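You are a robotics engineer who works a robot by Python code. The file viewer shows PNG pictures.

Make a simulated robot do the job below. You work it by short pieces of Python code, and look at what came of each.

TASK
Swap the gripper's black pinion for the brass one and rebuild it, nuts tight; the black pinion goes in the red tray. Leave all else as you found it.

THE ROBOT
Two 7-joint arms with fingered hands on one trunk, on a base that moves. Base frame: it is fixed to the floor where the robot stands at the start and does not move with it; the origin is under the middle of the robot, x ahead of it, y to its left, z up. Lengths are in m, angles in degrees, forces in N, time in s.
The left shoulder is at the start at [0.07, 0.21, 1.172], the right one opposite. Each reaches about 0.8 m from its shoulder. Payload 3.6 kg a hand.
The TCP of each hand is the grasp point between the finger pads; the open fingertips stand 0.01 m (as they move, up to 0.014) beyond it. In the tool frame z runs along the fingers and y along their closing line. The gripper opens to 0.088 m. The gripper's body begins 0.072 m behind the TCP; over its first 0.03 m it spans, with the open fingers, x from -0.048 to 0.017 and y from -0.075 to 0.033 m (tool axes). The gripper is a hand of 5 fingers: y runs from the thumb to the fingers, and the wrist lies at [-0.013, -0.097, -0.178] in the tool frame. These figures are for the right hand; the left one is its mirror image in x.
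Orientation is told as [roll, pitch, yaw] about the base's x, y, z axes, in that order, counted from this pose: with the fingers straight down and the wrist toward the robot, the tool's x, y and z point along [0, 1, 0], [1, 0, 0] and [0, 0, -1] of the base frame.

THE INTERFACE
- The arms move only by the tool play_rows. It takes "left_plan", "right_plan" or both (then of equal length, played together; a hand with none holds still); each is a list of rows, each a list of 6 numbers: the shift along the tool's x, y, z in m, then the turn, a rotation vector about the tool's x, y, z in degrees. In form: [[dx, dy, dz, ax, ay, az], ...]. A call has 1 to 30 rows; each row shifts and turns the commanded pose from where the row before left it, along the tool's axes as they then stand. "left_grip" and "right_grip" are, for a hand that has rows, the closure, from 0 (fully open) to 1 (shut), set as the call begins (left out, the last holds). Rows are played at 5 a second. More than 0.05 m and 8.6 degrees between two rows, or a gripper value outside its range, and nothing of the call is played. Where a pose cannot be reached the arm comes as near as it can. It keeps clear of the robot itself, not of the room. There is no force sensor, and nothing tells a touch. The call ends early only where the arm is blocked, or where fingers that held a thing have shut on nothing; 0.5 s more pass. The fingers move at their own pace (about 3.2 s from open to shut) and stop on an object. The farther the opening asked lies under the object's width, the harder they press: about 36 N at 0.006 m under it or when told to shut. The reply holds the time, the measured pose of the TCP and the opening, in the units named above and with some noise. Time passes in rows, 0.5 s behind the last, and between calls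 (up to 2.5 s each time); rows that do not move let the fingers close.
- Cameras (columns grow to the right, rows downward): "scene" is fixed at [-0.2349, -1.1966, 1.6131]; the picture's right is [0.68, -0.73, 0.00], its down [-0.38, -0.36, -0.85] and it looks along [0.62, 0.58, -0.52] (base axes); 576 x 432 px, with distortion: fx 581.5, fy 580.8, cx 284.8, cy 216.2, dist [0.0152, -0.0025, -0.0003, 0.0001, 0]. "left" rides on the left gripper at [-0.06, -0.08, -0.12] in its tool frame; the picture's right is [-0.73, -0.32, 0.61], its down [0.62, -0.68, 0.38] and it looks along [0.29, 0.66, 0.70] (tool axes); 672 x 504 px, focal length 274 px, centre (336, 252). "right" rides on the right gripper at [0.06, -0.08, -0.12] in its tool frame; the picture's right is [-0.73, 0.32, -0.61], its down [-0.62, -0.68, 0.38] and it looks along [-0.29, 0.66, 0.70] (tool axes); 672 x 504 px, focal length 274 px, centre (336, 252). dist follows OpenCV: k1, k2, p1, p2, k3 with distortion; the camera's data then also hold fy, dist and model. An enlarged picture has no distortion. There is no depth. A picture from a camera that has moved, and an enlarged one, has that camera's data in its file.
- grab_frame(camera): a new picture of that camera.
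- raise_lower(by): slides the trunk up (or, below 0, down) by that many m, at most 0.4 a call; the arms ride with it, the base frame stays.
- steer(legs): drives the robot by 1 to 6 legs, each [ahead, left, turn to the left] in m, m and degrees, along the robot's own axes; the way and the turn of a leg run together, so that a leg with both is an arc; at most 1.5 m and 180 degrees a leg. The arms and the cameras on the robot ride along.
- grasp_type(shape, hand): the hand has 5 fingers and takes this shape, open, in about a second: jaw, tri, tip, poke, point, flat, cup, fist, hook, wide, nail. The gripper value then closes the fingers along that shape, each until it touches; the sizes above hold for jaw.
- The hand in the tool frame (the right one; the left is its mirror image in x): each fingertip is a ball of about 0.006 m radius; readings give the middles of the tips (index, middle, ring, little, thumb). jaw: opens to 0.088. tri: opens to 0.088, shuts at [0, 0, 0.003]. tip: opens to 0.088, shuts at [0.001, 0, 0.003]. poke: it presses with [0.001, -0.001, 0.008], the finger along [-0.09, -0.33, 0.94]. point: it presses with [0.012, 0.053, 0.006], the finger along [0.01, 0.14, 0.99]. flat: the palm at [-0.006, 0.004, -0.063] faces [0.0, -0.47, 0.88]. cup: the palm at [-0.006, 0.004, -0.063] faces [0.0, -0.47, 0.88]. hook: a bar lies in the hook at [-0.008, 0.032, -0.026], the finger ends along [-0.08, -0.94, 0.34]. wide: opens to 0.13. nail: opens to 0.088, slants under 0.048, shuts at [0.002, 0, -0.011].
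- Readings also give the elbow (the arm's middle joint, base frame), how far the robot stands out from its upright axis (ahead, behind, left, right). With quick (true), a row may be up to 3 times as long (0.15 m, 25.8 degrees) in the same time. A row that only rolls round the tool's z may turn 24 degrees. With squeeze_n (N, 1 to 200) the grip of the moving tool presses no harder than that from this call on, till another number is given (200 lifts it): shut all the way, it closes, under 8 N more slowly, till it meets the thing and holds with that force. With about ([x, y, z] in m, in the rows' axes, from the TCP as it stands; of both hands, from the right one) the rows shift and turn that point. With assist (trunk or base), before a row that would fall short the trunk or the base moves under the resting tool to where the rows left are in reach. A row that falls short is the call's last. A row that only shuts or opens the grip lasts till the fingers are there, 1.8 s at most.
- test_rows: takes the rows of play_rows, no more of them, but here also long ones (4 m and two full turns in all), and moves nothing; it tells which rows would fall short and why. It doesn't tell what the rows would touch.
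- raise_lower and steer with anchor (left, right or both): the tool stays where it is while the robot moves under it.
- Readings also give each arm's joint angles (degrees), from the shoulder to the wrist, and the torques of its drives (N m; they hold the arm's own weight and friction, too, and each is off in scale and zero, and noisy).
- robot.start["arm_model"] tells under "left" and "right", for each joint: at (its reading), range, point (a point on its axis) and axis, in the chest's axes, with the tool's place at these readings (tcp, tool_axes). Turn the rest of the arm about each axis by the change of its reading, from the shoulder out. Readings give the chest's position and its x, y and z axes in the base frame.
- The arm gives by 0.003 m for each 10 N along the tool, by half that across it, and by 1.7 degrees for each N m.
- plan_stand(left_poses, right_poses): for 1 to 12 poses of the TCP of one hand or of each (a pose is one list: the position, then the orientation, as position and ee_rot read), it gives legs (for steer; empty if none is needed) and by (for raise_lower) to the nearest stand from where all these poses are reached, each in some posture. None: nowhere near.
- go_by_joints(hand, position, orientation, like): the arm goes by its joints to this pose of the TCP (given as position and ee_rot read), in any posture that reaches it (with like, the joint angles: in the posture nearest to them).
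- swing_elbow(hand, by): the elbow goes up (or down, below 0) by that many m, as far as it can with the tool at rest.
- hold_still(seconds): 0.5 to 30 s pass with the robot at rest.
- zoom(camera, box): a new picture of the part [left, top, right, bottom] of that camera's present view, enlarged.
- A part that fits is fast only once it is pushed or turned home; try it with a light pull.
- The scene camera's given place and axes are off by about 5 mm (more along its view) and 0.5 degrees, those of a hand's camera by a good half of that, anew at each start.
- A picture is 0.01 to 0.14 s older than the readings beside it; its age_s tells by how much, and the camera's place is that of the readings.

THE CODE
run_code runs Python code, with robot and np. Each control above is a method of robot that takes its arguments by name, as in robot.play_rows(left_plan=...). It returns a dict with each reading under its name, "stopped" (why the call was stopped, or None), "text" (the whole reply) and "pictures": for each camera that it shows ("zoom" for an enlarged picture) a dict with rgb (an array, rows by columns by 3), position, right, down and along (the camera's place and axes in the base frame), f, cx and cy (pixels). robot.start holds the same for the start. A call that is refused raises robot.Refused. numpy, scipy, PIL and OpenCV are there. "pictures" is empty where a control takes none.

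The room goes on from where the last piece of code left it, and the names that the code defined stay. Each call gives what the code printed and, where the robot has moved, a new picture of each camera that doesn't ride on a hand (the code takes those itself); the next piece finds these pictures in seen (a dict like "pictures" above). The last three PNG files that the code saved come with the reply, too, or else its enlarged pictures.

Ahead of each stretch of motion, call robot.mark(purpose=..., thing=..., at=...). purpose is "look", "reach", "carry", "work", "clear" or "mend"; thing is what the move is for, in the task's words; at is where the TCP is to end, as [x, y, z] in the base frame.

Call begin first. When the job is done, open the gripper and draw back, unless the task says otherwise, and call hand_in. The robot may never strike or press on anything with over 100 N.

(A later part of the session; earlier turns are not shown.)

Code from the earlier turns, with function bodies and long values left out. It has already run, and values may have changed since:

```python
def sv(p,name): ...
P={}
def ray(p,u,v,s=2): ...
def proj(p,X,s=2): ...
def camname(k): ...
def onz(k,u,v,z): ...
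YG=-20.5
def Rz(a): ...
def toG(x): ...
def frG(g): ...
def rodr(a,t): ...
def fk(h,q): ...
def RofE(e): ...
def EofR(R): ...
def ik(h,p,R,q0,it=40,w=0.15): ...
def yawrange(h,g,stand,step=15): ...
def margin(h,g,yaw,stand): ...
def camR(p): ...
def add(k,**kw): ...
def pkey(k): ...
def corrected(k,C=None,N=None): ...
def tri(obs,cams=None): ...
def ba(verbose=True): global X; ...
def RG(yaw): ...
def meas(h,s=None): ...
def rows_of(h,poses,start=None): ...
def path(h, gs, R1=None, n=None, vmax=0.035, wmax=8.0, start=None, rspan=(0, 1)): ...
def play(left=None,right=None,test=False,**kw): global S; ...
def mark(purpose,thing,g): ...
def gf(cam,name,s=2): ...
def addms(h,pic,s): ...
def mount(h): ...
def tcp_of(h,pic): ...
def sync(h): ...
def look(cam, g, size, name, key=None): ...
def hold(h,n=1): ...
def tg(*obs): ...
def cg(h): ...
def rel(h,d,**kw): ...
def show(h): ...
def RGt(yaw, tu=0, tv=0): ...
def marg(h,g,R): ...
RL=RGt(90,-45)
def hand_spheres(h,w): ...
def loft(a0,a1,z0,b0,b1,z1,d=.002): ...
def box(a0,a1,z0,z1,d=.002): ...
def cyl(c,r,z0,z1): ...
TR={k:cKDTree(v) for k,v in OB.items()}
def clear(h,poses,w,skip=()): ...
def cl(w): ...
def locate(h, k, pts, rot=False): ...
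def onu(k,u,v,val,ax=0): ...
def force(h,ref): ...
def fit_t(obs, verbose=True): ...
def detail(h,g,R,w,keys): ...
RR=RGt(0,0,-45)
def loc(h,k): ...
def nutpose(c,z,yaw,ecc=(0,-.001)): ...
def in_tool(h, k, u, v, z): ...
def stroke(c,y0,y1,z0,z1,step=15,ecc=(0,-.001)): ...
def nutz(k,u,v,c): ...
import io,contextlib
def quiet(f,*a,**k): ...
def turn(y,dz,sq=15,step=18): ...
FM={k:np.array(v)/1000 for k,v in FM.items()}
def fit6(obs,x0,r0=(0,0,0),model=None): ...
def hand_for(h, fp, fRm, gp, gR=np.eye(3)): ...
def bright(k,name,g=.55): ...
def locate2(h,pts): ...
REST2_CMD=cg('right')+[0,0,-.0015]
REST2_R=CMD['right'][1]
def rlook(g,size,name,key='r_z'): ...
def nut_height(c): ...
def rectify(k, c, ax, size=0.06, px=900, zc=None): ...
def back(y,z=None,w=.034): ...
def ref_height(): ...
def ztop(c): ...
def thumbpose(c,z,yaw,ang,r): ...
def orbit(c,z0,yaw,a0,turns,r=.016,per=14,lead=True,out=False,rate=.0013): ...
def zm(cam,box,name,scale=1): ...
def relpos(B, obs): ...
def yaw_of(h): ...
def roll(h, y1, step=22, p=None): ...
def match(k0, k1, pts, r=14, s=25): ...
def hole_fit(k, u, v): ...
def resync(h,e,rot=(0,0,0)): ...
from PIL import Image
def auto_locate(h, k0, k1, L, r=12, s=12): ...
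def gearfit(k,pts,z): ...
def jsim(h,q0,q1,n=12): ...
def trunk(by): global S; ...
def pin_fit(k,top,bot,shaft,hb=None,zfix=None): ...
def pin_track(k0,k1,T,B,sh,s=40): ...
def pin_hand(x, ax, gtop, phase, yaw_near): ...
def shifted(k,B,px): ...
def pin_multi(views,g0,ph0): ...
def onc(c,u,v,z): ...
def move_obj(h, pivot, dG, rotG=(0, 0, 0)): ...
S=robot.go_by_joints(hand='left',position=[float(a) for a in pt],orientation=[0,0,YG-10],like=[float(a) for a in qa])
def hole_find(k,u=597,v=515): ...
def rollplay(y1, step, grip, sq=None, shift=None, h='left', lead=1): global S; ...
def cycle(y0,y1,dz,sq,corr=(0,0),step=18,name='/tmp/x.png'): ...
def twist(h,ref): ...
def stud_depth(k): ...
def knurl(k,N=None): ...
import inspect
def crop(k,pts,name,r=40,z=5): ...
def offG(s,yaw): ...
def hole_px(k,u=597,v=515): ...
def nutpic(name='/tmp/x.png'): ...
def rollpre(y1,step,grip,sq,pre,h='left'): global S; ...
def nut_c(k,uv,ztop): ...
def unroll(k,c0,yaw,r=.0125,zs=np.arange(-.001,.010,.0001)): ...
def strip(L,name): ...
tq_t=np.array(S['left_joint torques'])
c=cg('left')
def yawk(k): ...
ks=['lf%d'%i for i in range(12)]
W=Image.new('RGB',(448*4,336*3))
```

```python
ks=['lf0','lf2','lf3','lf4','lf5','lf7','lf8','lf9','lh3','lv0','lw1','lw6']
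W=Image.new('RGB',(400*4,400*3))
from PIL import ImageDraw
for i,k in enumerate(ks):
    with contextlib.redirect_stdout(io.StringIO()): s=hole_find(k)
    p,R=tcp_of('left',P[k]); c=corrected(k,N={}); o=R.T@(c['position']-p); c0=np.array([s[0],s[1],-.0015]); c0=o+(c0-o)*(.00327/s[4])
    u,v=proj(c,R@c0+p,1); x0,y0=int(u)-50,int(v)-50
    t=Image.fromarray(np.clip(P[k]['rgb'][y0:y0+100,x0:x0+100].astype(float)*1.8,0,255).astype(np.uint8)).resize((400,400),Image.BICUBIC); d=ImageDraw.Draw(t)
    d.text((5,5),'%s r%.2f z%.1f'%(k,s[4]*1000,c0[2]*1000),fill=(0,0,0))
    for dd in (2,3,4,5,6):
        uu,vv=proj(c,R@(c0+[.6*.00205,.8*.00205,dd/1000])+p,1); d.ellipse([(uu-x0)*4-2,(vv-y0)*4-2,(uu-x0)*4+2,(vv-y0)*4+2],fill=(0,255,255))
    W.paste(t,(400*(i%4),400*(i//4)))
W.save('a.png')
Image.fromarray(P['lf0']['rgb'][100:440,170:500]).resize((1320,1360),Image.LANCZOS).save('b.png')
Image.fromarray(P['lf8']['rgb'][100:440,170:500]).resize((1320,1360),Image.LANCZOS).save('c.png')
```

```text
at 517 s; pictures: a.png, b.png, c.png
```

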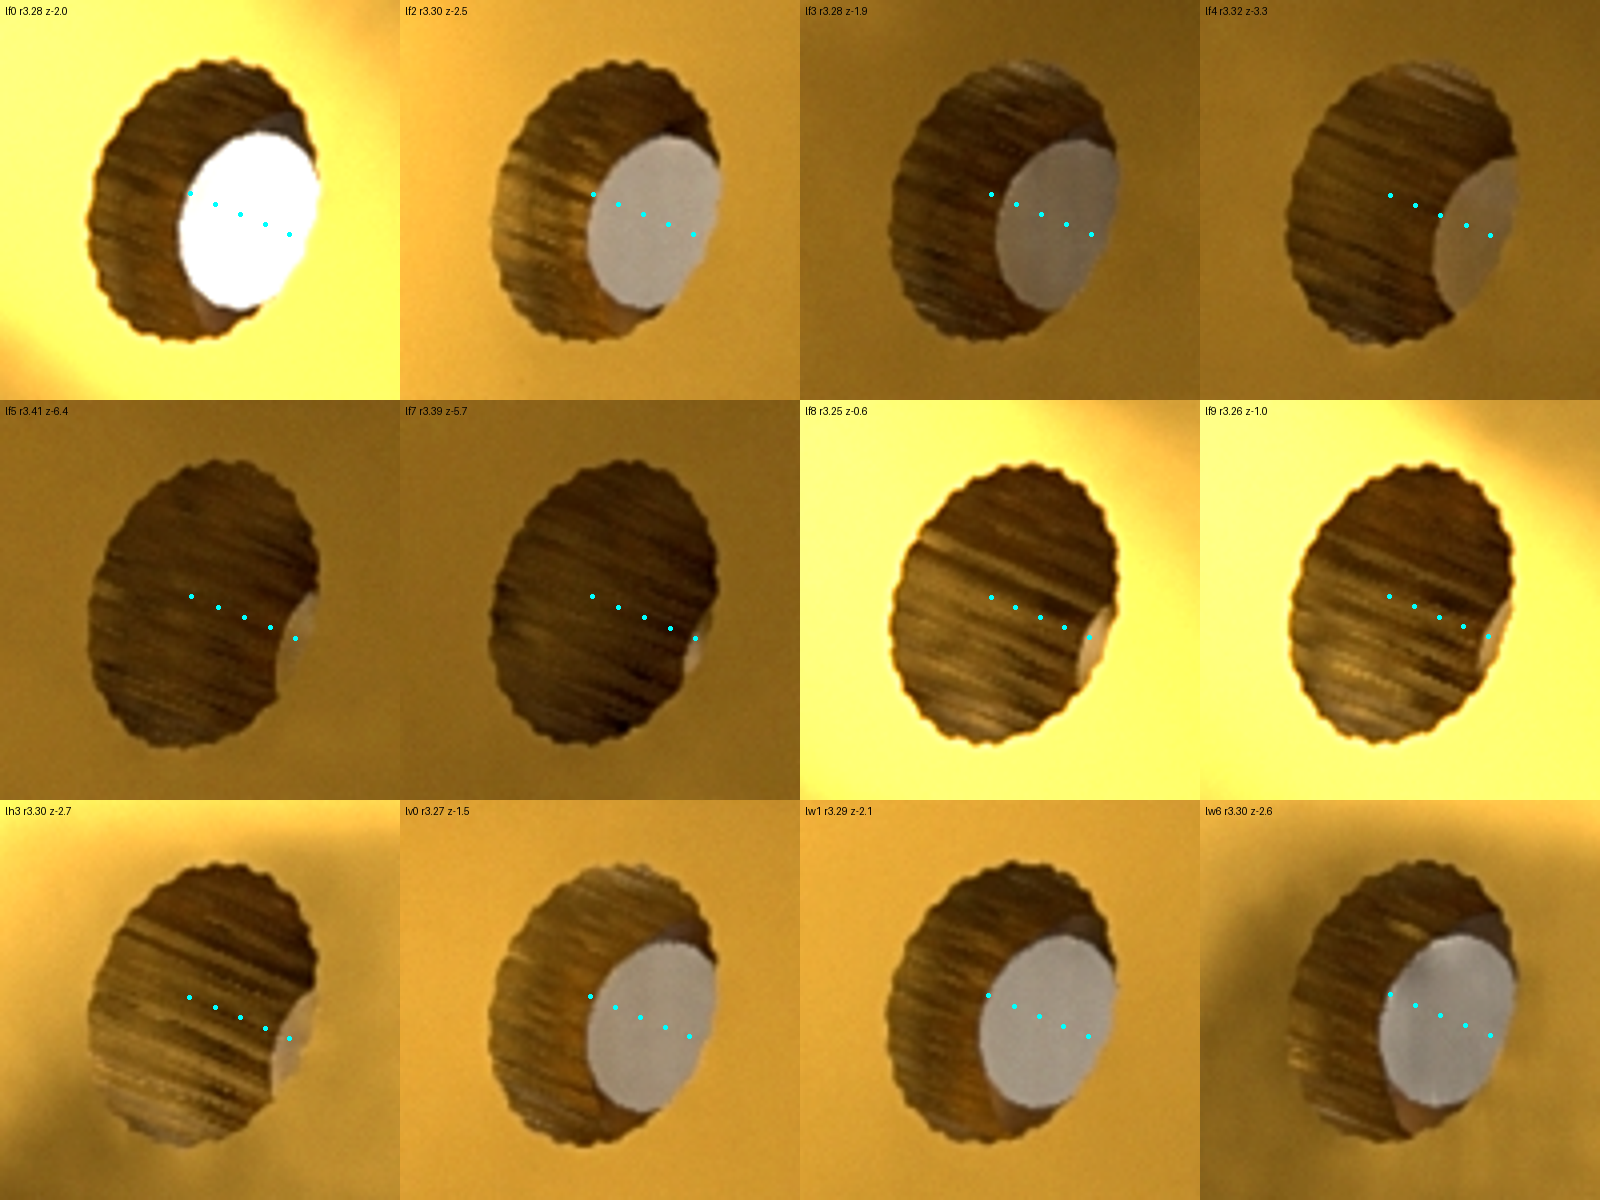

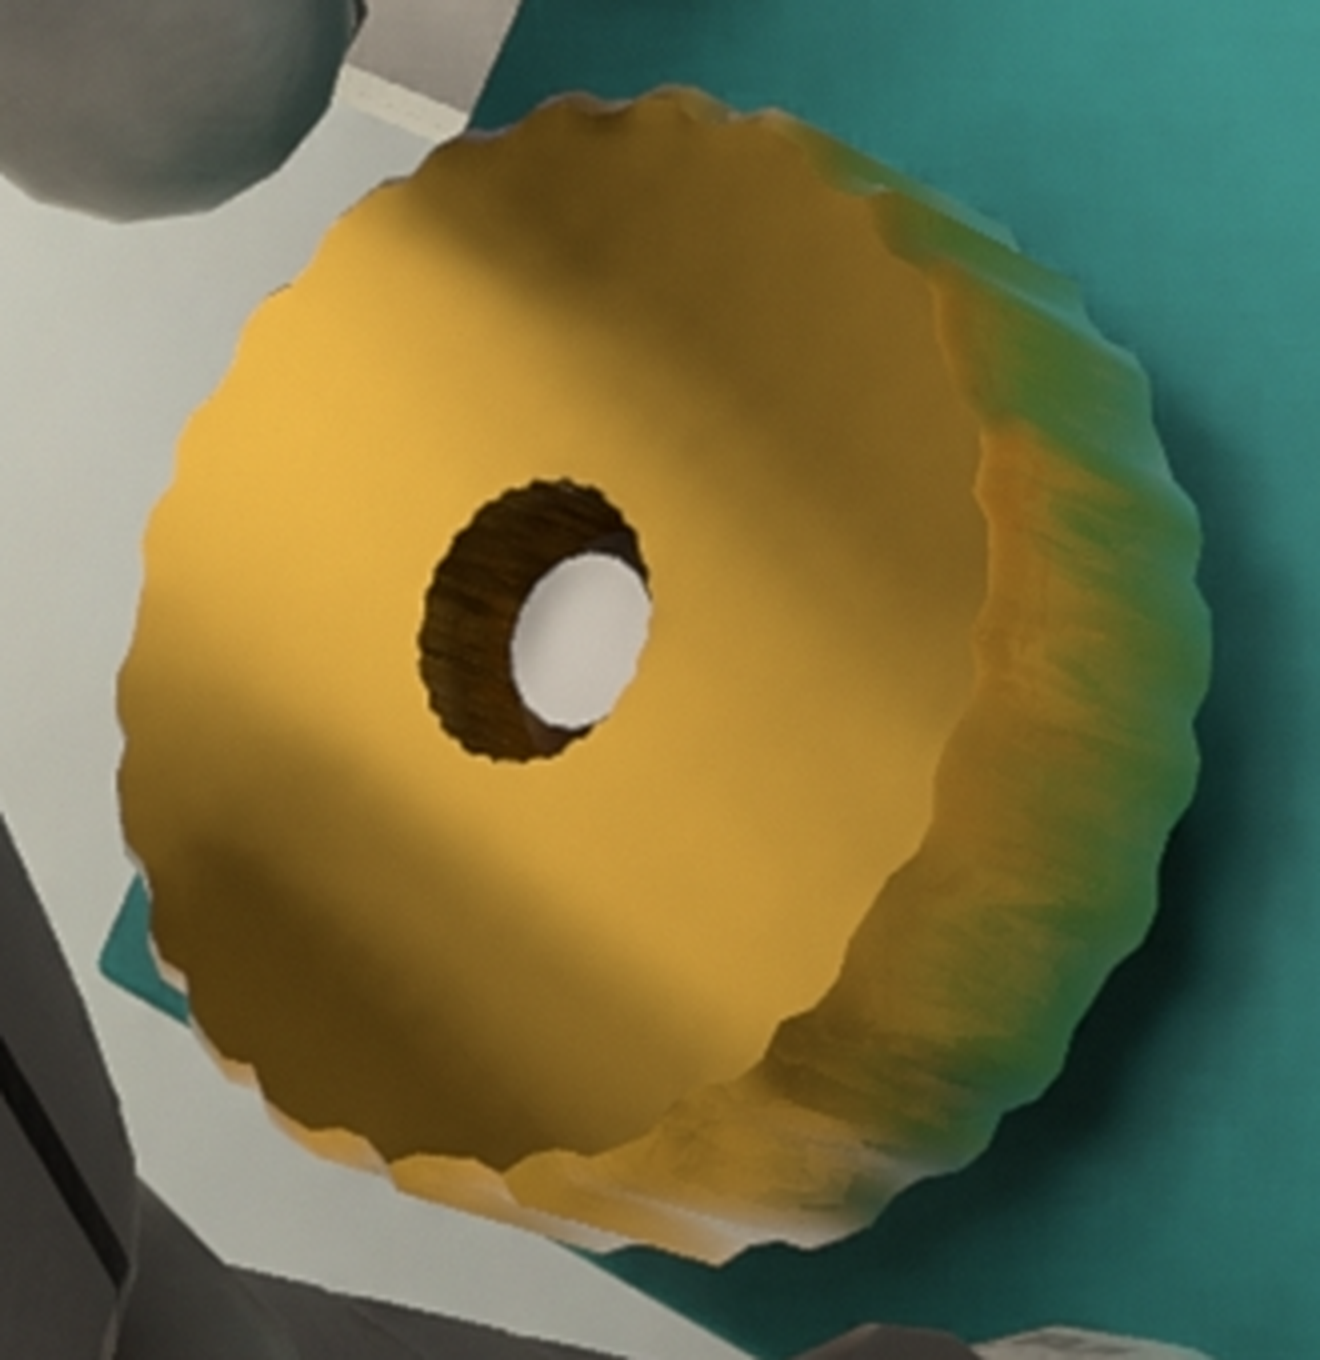

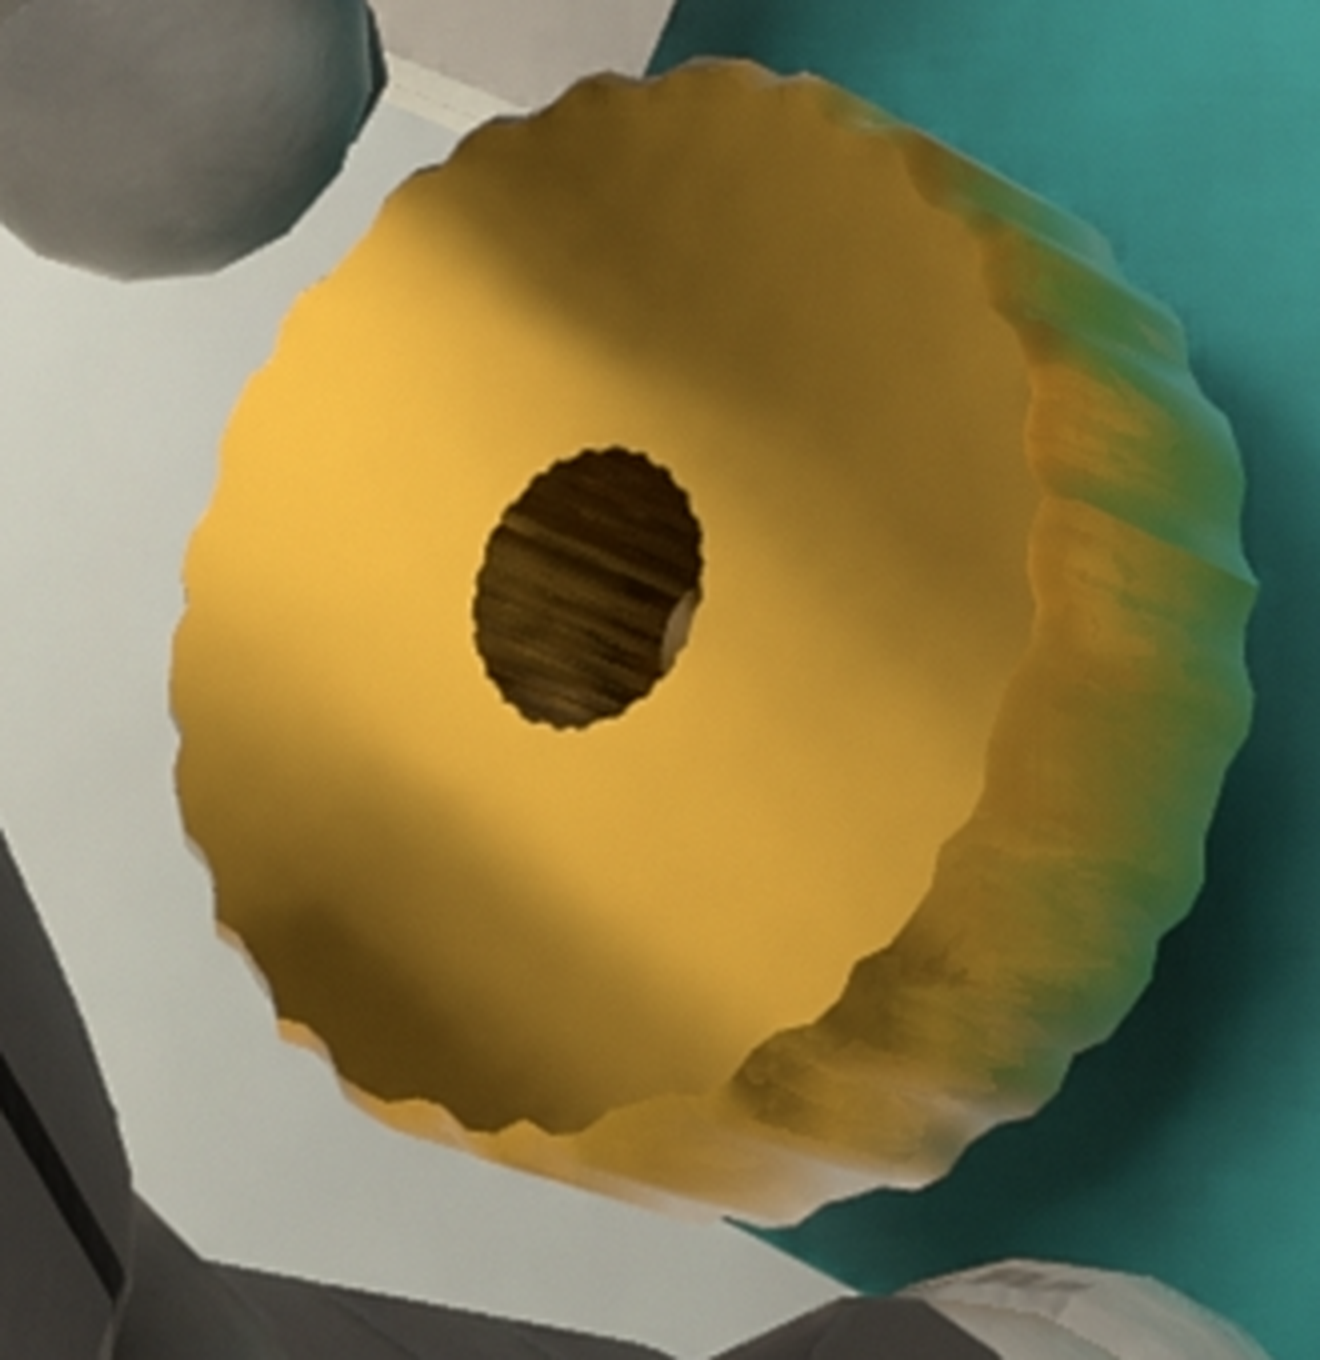

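```python
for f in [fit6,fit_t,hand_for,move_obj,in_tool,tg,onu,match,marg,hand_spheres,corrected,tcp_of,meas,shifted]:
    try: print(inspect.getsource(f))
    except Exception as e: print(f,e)
print({k:np.round(np.array(v)*1000,1).tolist() for k,v in FM.items()})
print(list(TR.keys()))
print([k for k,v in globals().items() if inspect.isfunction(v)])
```

```text
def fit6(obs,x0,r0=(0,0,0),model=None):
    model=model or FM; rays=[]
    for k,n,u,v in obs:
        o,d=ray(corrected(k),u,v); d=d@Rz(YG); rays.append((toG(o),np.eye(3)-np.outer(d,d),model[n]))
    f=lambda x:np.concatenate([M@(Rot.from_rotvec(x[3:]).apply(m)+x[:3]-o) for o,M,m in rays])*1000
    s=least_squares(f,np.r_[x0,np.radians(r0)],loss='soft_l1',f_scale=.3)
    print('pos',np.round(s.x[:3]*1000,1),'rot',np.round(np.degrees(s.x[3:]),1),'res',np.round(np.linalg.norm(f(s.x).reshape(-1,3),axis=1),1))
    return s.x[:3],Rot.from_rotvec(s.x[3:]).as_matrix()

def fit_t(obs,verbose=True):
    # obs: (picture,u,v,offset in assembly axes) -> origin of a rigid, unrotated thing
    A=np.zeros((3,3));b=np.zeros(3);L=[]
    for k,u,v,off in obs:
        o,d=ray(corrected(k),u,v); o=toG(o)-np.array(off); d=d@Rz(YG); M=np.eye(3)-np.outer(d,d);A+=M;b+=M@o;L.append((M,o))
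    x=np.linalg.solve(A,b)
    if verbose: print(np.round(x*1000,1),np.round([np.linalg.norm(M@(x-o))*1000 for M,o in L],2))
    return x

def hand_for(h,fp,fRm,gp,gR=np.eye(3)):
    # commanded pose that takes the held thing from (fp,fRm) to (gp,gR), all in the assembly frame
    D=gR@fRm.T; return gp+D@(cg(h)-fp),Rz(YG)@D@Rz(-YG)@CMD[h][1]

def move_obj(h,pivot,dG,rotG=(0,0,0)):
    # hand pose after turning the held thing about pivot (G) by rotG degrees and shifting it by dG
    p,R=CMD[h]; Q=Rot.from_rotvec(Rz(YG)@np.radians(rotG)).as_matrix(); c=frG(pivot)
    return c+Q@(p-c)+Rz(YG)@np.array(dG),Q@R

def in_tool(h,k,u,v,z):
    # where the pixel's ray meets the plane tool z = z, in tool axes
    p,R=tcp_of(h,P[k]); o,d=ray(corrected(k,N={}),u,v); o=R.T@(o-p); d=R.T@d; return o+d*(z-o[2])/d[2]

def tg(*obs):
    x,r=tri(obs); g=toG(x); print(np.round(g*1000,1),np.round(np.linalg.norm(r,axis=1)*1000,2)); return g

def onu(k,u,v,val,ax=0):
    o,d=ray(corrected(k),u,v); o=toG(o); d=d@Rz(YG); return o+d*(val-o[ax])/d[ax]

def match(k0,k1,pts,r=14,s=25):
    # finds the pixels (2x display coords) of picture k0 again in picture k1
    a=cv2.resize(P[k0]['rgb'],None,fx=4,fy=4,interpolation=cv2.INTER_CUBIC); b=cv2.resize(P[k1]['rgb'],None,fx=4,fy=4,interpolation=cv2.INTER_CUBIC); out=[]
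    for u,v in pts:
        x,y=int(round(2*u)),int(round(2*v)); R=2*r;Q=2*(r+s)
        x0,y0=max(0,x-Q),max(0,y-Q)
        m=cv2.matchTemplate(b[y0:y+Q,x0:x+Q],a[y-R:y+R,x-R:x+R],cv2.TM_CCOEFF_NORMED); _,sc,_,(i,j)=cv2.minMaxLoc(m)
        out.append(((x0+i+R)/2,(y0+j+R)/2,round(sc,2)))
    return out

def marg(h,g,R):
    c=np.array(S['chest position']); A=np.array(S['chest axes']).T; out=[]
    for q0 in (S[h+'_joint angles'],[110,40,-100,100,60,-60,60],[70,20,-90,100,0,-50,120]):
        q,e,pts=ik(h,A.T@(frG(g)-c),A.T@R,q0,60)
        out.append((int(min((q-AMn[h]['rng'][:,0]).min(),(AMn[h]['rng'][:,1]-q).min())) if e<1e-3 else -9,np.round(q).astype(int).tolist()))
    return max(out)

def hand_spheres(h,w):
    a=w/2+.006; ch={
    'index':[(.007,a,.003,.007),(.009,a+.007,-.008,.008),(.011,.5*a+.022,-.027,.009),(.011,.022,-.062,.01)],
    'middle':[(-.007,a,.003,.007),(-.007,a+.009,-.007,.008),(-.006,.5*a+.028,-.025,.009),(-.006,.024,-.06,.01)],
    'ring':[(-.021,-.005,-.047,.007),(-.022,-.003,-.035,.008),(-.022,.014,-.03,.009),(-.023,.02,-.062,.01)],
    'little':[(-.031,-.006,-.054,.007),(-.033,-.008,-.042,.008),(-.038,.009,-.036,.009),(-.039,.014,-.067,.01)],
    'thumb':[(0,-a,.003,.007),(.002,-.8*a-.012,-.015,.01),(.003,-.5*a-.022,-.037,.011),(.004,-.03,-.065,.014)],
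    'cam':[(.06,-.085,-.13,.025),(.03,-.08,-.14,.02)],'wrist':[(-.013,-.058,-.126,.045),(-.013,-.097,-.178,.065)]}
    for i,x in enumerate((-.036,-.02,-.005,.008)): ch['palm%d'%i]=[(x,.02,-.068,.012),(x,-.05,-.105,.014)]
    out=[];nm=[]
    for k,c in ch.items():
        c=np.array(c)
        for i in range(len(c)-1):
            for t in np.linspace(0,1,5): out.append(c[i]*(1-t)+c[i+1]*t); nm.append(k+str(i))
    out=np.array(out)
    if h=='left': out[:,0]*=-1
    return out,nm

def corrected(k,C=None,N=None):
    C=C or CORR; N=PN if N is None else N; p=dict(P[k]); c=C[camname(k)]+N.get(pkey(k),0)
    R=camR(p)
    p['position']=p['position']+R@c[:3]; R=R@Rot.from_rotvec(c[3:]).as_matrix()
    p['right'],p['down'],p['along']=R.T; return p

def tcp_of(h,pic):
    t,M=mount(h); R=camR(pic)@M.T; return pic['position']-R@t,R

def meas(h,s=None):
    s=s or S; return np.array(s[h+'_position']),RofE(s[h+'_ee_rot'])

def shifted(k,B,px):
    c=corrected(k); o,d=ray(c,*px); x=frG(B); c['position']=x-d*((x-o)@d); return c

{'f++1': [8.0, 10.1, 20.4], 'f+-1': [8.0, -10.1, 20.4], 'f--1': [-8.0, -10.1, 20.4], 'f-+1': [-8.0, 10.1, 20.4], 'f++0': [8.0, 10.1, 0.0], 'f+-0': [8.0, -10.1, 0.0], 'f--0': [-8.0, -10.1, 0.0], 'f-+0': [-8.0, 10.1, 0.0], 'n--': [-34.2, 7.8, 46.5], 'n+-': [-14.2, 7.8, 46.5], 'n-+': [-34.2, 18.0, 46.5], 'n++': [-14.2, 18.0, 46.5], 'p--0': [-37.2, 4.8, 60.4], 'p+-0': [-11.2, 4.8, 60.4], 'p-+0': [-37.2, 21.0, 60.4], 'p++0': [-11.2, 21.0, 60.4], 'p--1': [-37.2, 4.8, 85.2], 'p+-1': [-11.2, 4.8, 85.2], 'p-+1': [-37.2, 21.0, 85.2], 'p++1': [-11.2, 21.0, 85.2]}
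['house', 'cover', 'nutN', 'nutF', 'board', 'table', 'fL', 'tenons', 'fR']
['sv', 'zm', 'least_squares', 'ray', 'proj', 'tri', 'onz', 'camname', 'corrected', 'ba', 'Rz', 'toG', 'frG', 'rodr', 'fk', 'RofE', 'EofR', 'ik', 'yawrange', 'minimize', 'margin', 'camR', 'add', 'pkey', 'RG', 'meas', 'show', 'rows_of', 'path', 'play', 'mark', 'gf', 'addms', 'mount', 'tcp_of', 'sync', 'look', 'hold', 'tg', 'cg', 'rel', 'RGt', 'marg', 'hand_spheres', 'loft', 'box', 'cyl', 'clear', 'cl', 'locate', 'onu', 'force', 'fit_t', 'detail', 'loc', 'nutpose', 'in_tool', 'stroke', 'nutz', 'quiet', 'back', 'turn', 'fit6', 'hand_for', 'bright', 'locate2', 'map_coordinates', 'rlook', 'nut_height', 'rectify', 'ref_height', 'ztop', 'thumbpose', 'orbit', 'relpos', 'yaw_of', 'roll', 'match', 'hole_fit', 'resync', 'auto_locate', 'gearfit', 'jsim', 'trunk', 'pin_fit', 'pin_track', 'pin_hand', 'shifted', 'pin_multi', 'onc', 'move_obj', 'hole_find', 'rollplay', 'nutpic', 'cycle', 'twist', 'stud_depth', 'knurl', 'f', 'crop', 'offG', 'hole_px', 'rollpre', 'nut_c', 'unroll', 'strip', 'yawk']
at 517 s; pictures: none, as the robot has not moved
```

```python
def sheet(ks,name,cols=3,w=560):
    from PIL import ImageDraw
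    hh=w*3//4; W=Image.new('RGB',(w*cols,hh*((len(ks)+cols-1)//cols)))
    for i,k in enumerate(ks):
        t=Image.fromarray(P[k]['rgb']).resize((w,hh),Image.LANCZOS); ImageDraw.Draw(t).text((5,5),k,fill=(255,0,0)); W.paste(t,(w*(i%cols),hh*(i//cols)))
    W.save(name)
sheet(['s12','s14','s15','s19','s21','s22','s23','s25','s27','s29','s31','s33'],'a.png')
sheet(['r19','r21','r22','r23','r25','r26','r27','r28','r29','r30','r31','r32'],'b.png')
look('scene',np.array([.08,-.28,.86]),.2,'c.png','sp0')
for k in ['r15','r16','r17','r19','r21','r22','r23','r24','r25','r26','r27','r28','r29','r30','r31','r32','r34']:
    p,R=tcp_of('right',P[k]); print(k,np.round(toG(p)*1000,1),np.round(EofR(Rz(-YG)@R),1),P[k]['f'])
print(REST2_CMD,EofR(Rz(-YG)@REST2_R),EofR(Rz(-YG)@RR),EofR(Rz(-YG)@RL))
print(np.round(Rz(-YG)@RR,2),np.round(Rz(-YG)@RL,2))
```

```text
r15 [ 25.1 -79.3 929.8] [44.8  0.3  0.1] 1007.6
r16 [ 24.1 -57.8 924. ] [44.8  0.3  0.2] 950.4
r17 [ 24.4 -56.6 951.2] [44.8  0.3  0.1] 975.6
r19 [  19.4 -202.4  964.2] [44.9  0.3  0.2] 755.7
r21 [  19.3 -201.7  964.4] [45.   0.3  0.1] 980.8
r22 [  19.3 -202.5  964.6] [44.8  0.2  0.1] 980.8
r23 [  19.3 -202.5  964.6] [44.8  0.2  0.1] 970.5
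r24 [  19.3 -202.5  964.6] [44.8  0.2  0.1] 1536.6
r25 [  80.9 -320.5  866.6] [ 47.8  10.7 -17.6] 768.3
r26 [  80.9 -320.5  866.6] [ 47.8  10.7 -17.6] 274.4
r27 [  81.4 -321.3  856. ] [ 48.   10.2 -18.5] 768.3
r28 [  81.4 -321.3  856. ] [ 48.   10.2 -18.5] 274.4
r29 [  80.5 -323.9  867.4] [46.  -4.4  4.3] 628.6
r30 [  80.5 -323.9  867.4] [46.  -4.4  4.3] 274.4
r31 [  81.8 -323.9  858.9] [46.5  0.2 -1.2] 628.6
r32 [  81.8 -323.9  858.9] [46.5  0.2 -1.2] 274.4
r34 [  55.  -208.8  958.7] [-45.    0.3  90.3] 1035.9
[ 0.0819 -0.3233  0.8412] [46.4254  0.0105 -1.2823] [45.  0.  0.] [-45.   0.  90.]
[[-0.    1.   -0.  ]
 [ 0.71  0.    0.71]
 [ 0.71  0.   -0.71]] [[-0.71  0.    0.71]
 [ 0.    1.    0.  ]
 [-0.71  0.   -0.71]]
at 517 s; pictures: a.png, b.png, c.png
```

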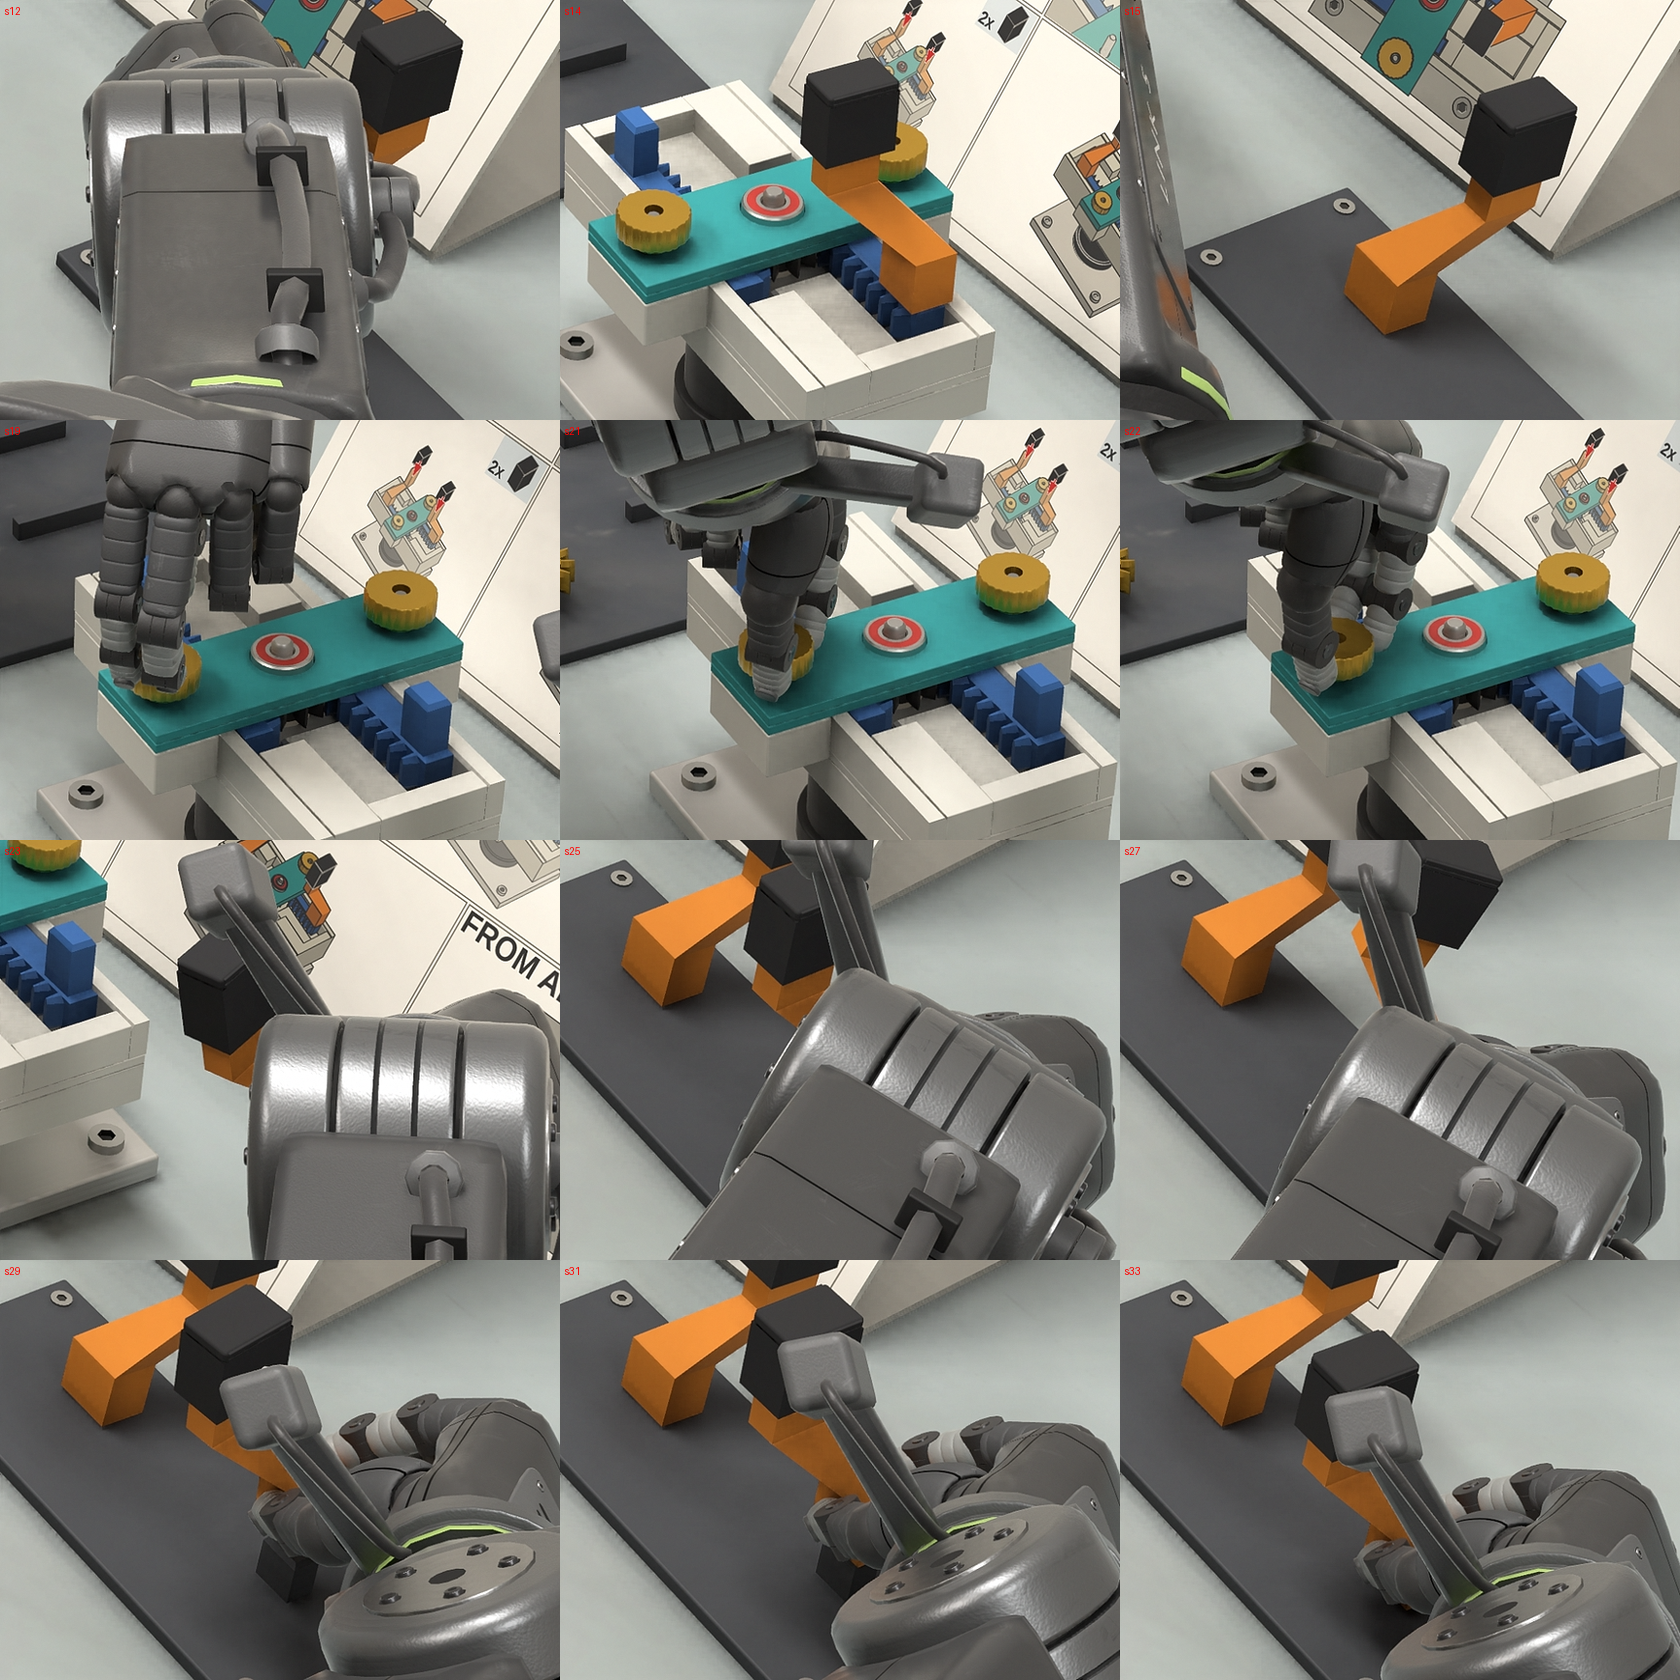

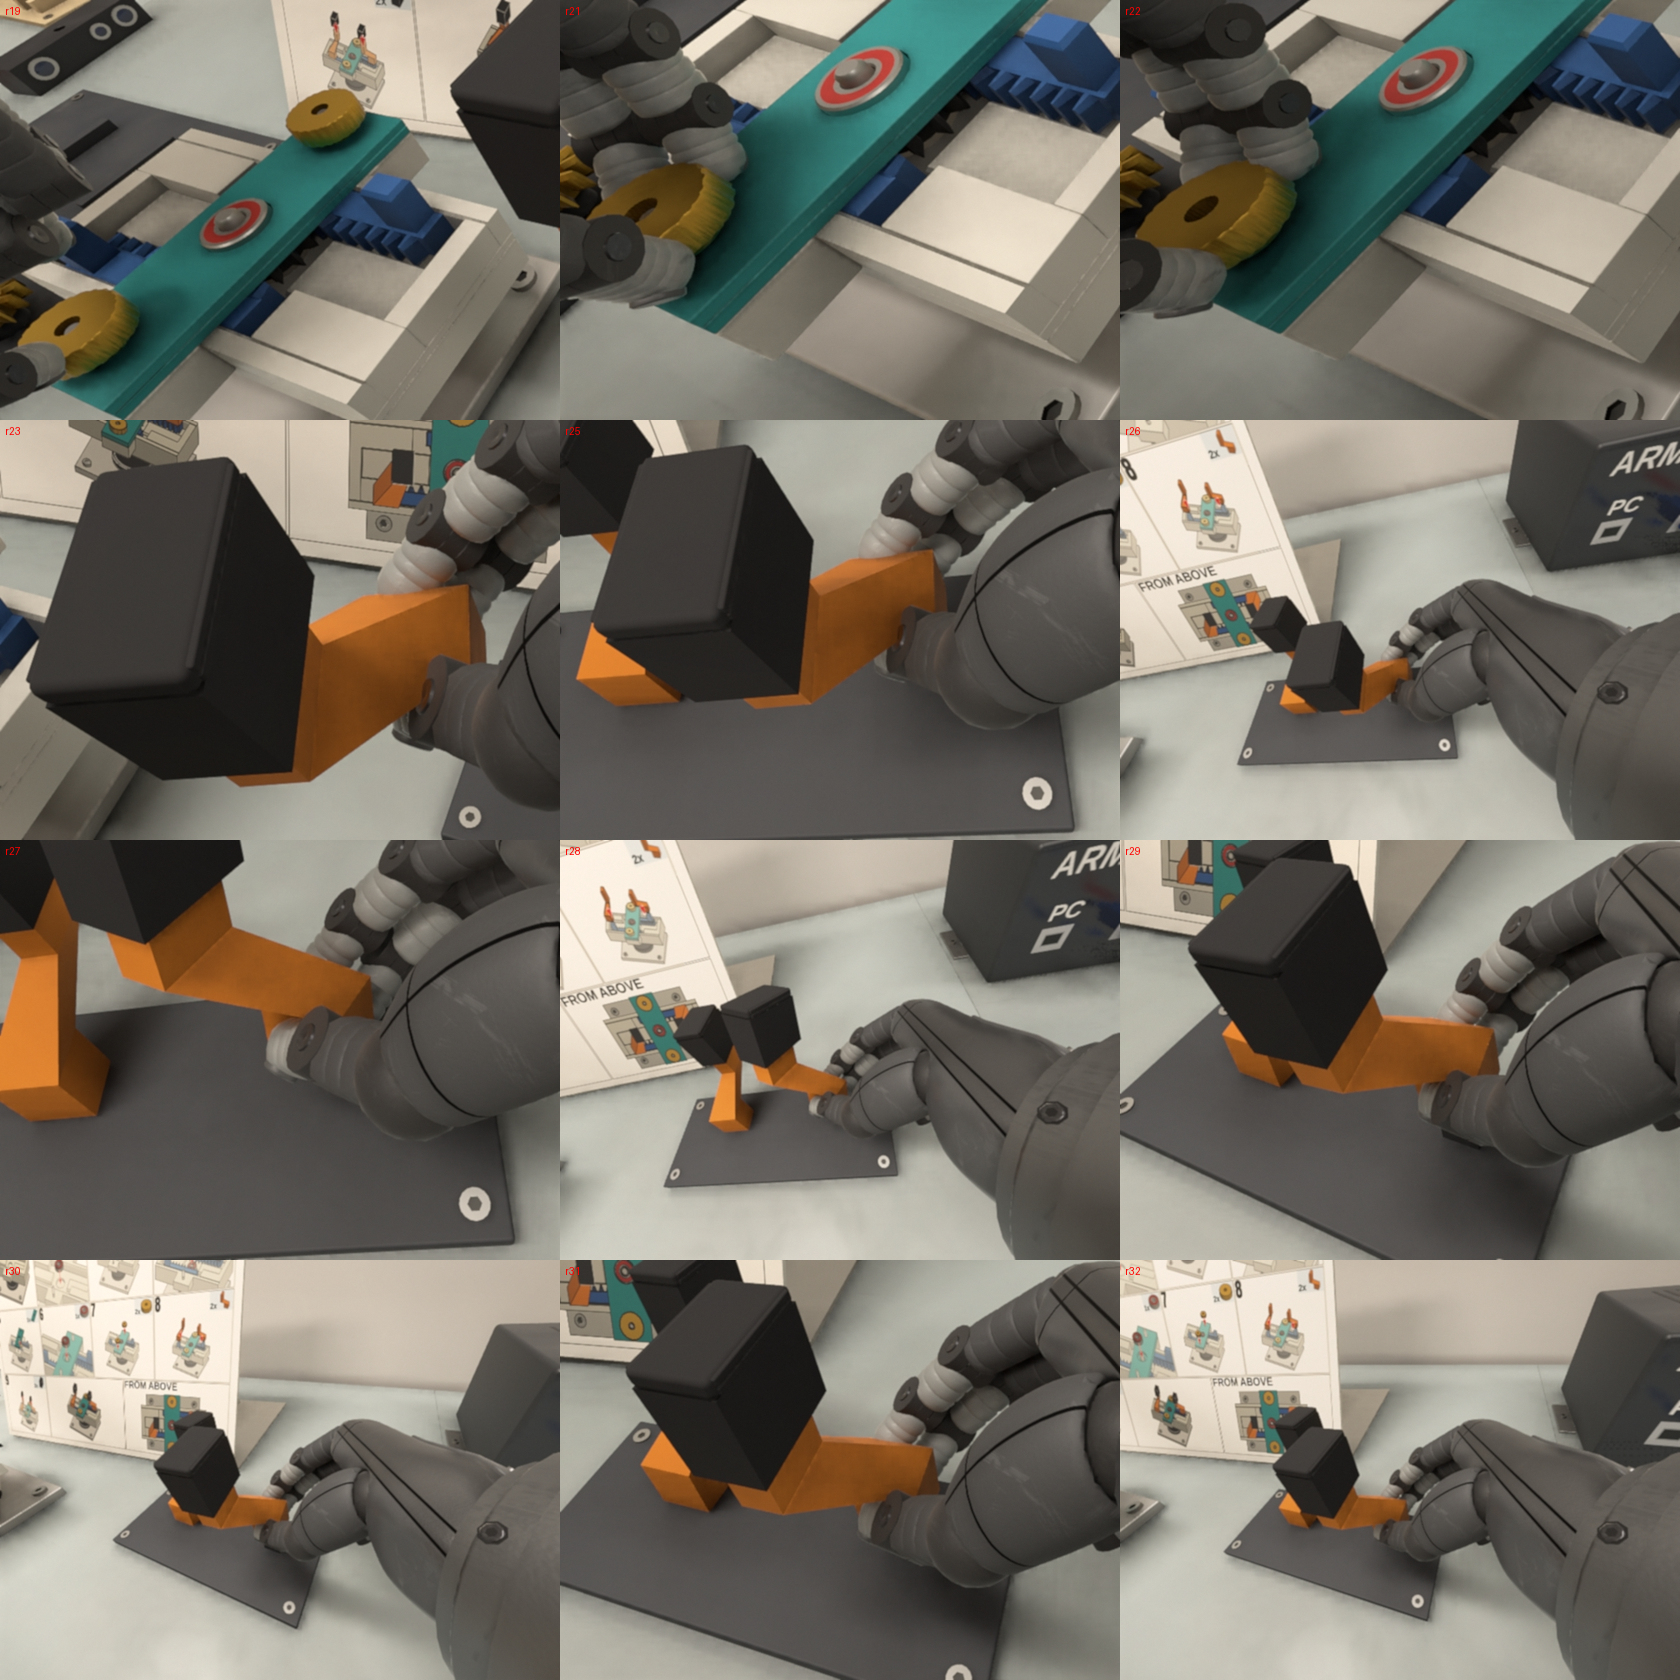

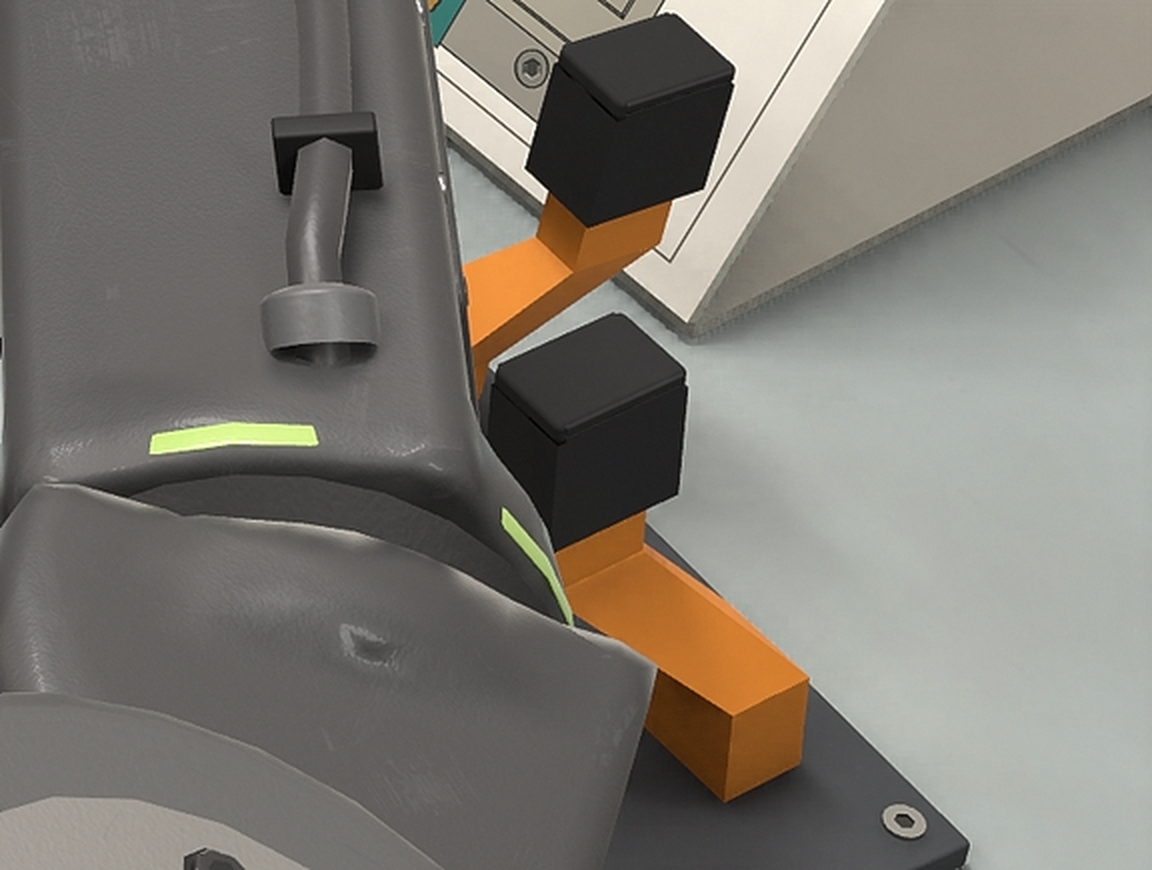

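```python
ks=['l7','l8','l9','l11','l14','l15','l16','l17','l18']
sheet(ks,'a.png')
for k in ks:
    p,R=tcp_of('left',P[k]); print(k,np.round(toG(p)*1000,1),np.round(EofR(Rz(-YG)@R),1),P[k]['f'],np.round(toG(P[k]['position'])*1000))
ks=['r5','r6','r7','r8','r9','r10','r11','r12','r13','r15','r16','r17']
sheet(ks,'b.png')
for k in ks:
    p,R=tcp_of('right',P[k]); print(k,np.round(toG(p)*1000,1),np.round(EofR(Rz(-YG)@R),1),P[k]['f'],np.round(toG(P[k]['position'])*1000))
sheet(['s5','s6','s10','s11'],'c.png',2)
print(toG(P['s5']['position']))
```

```text
l7 [ -99.8  158.4 1030.2] [  0.2  -0.1 -44.9] 1646.3 [-199.  172. 1150.]
l8 [-100.   158.5 1030.3] [  0.2  -0.1 -44.9] 1646.3 [-199.  172. 1150.]
l9 [ -99.9  158.5 1030.3] [  0.2  -0.1 -44.9] 1646.3 [-199.  172. 1150.]
l11 [-100.4  157.4 1030.1] [  0.1  -0.  -44.8] 1407.5 [-199.  171. 1150.]
l14 [-100.7  157.8 1031.5] [  0.1  -0.  -44.8] 1440.5 [-199.  171. 1152.]
l15 [-100.6  158.1 1031.4] [  0.1  -0.  -44.8] 1549.5 [-199.  172. 1152.]
l16 [-100.4  159.  1030.8] [  0.2  -0.1 -44.8] 1536.6 [-199.  172. 1151.]
l17 [-100.3  158.9 1030.8] [  0.2  -0.1 -44.8] 1475.1 [-199.  172. 1151.]
l18 [-100.3  158.9 1030.8] [  0.2  -0.1 -44.8] 1342.6 [-199.  172. 1151.]
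r5 [  1.1 -44.2 984.2] [-0.2  0.1 90. ] 1171.9 [ -59. -123. 1105.]
r6 [  1.1 -44.1 984.2] [-0.2  0.1 90. ] 1171.9 [ -59. -124. 1105.]
r7 [-41.4  54.3 938.7] [-44.9   0.3  90.2] 1013.1 [-169.  -25.  982.]
r8 [-27.5  53.6 925. ] [-45.    0.3  90.1] 940.7 [-155.  -26.  968.]
r9 [-24.   53.4 923.6] [-44.9   0.2  90. ] 921.9 [-151.  -26.  967.]
r10 [-25.9  53.9 932.2] [-44.9   0.2  90.1] 928.1 [-153.  -26.  976.]
r11 [-25.5  53.  948.5] [-44.8   0.2  90.1] 947.2 [-153.  -27.  992.]
r12 [  79.7 -235.1  863.6] [-44.9   0.1  89.8] 953.7 [ -48. -314.  907.]
r13 [  79.5 -234.3  839.9] [-45.    0.1  89.7] 928.1 [ -48. -313.  883.]
r15 [ 25.1 -79.3 929.8] [44.8  0.3  0.1] 1007.6 [ -54. -122. 1058.]
r16 [ 24.1 -57.8 924. ] [44.8  0.3  0.2] 950.4 [ -55. -100. 1052.]
r17 [ 24.4 -56.6 951.2] [44.8  0.3  0.1] 975.6 [ -54.  -99. 1079.]
[-0.5266 -0.8172  1.6131]
at 517 s; pictures: a.png, b.png, c.png
```

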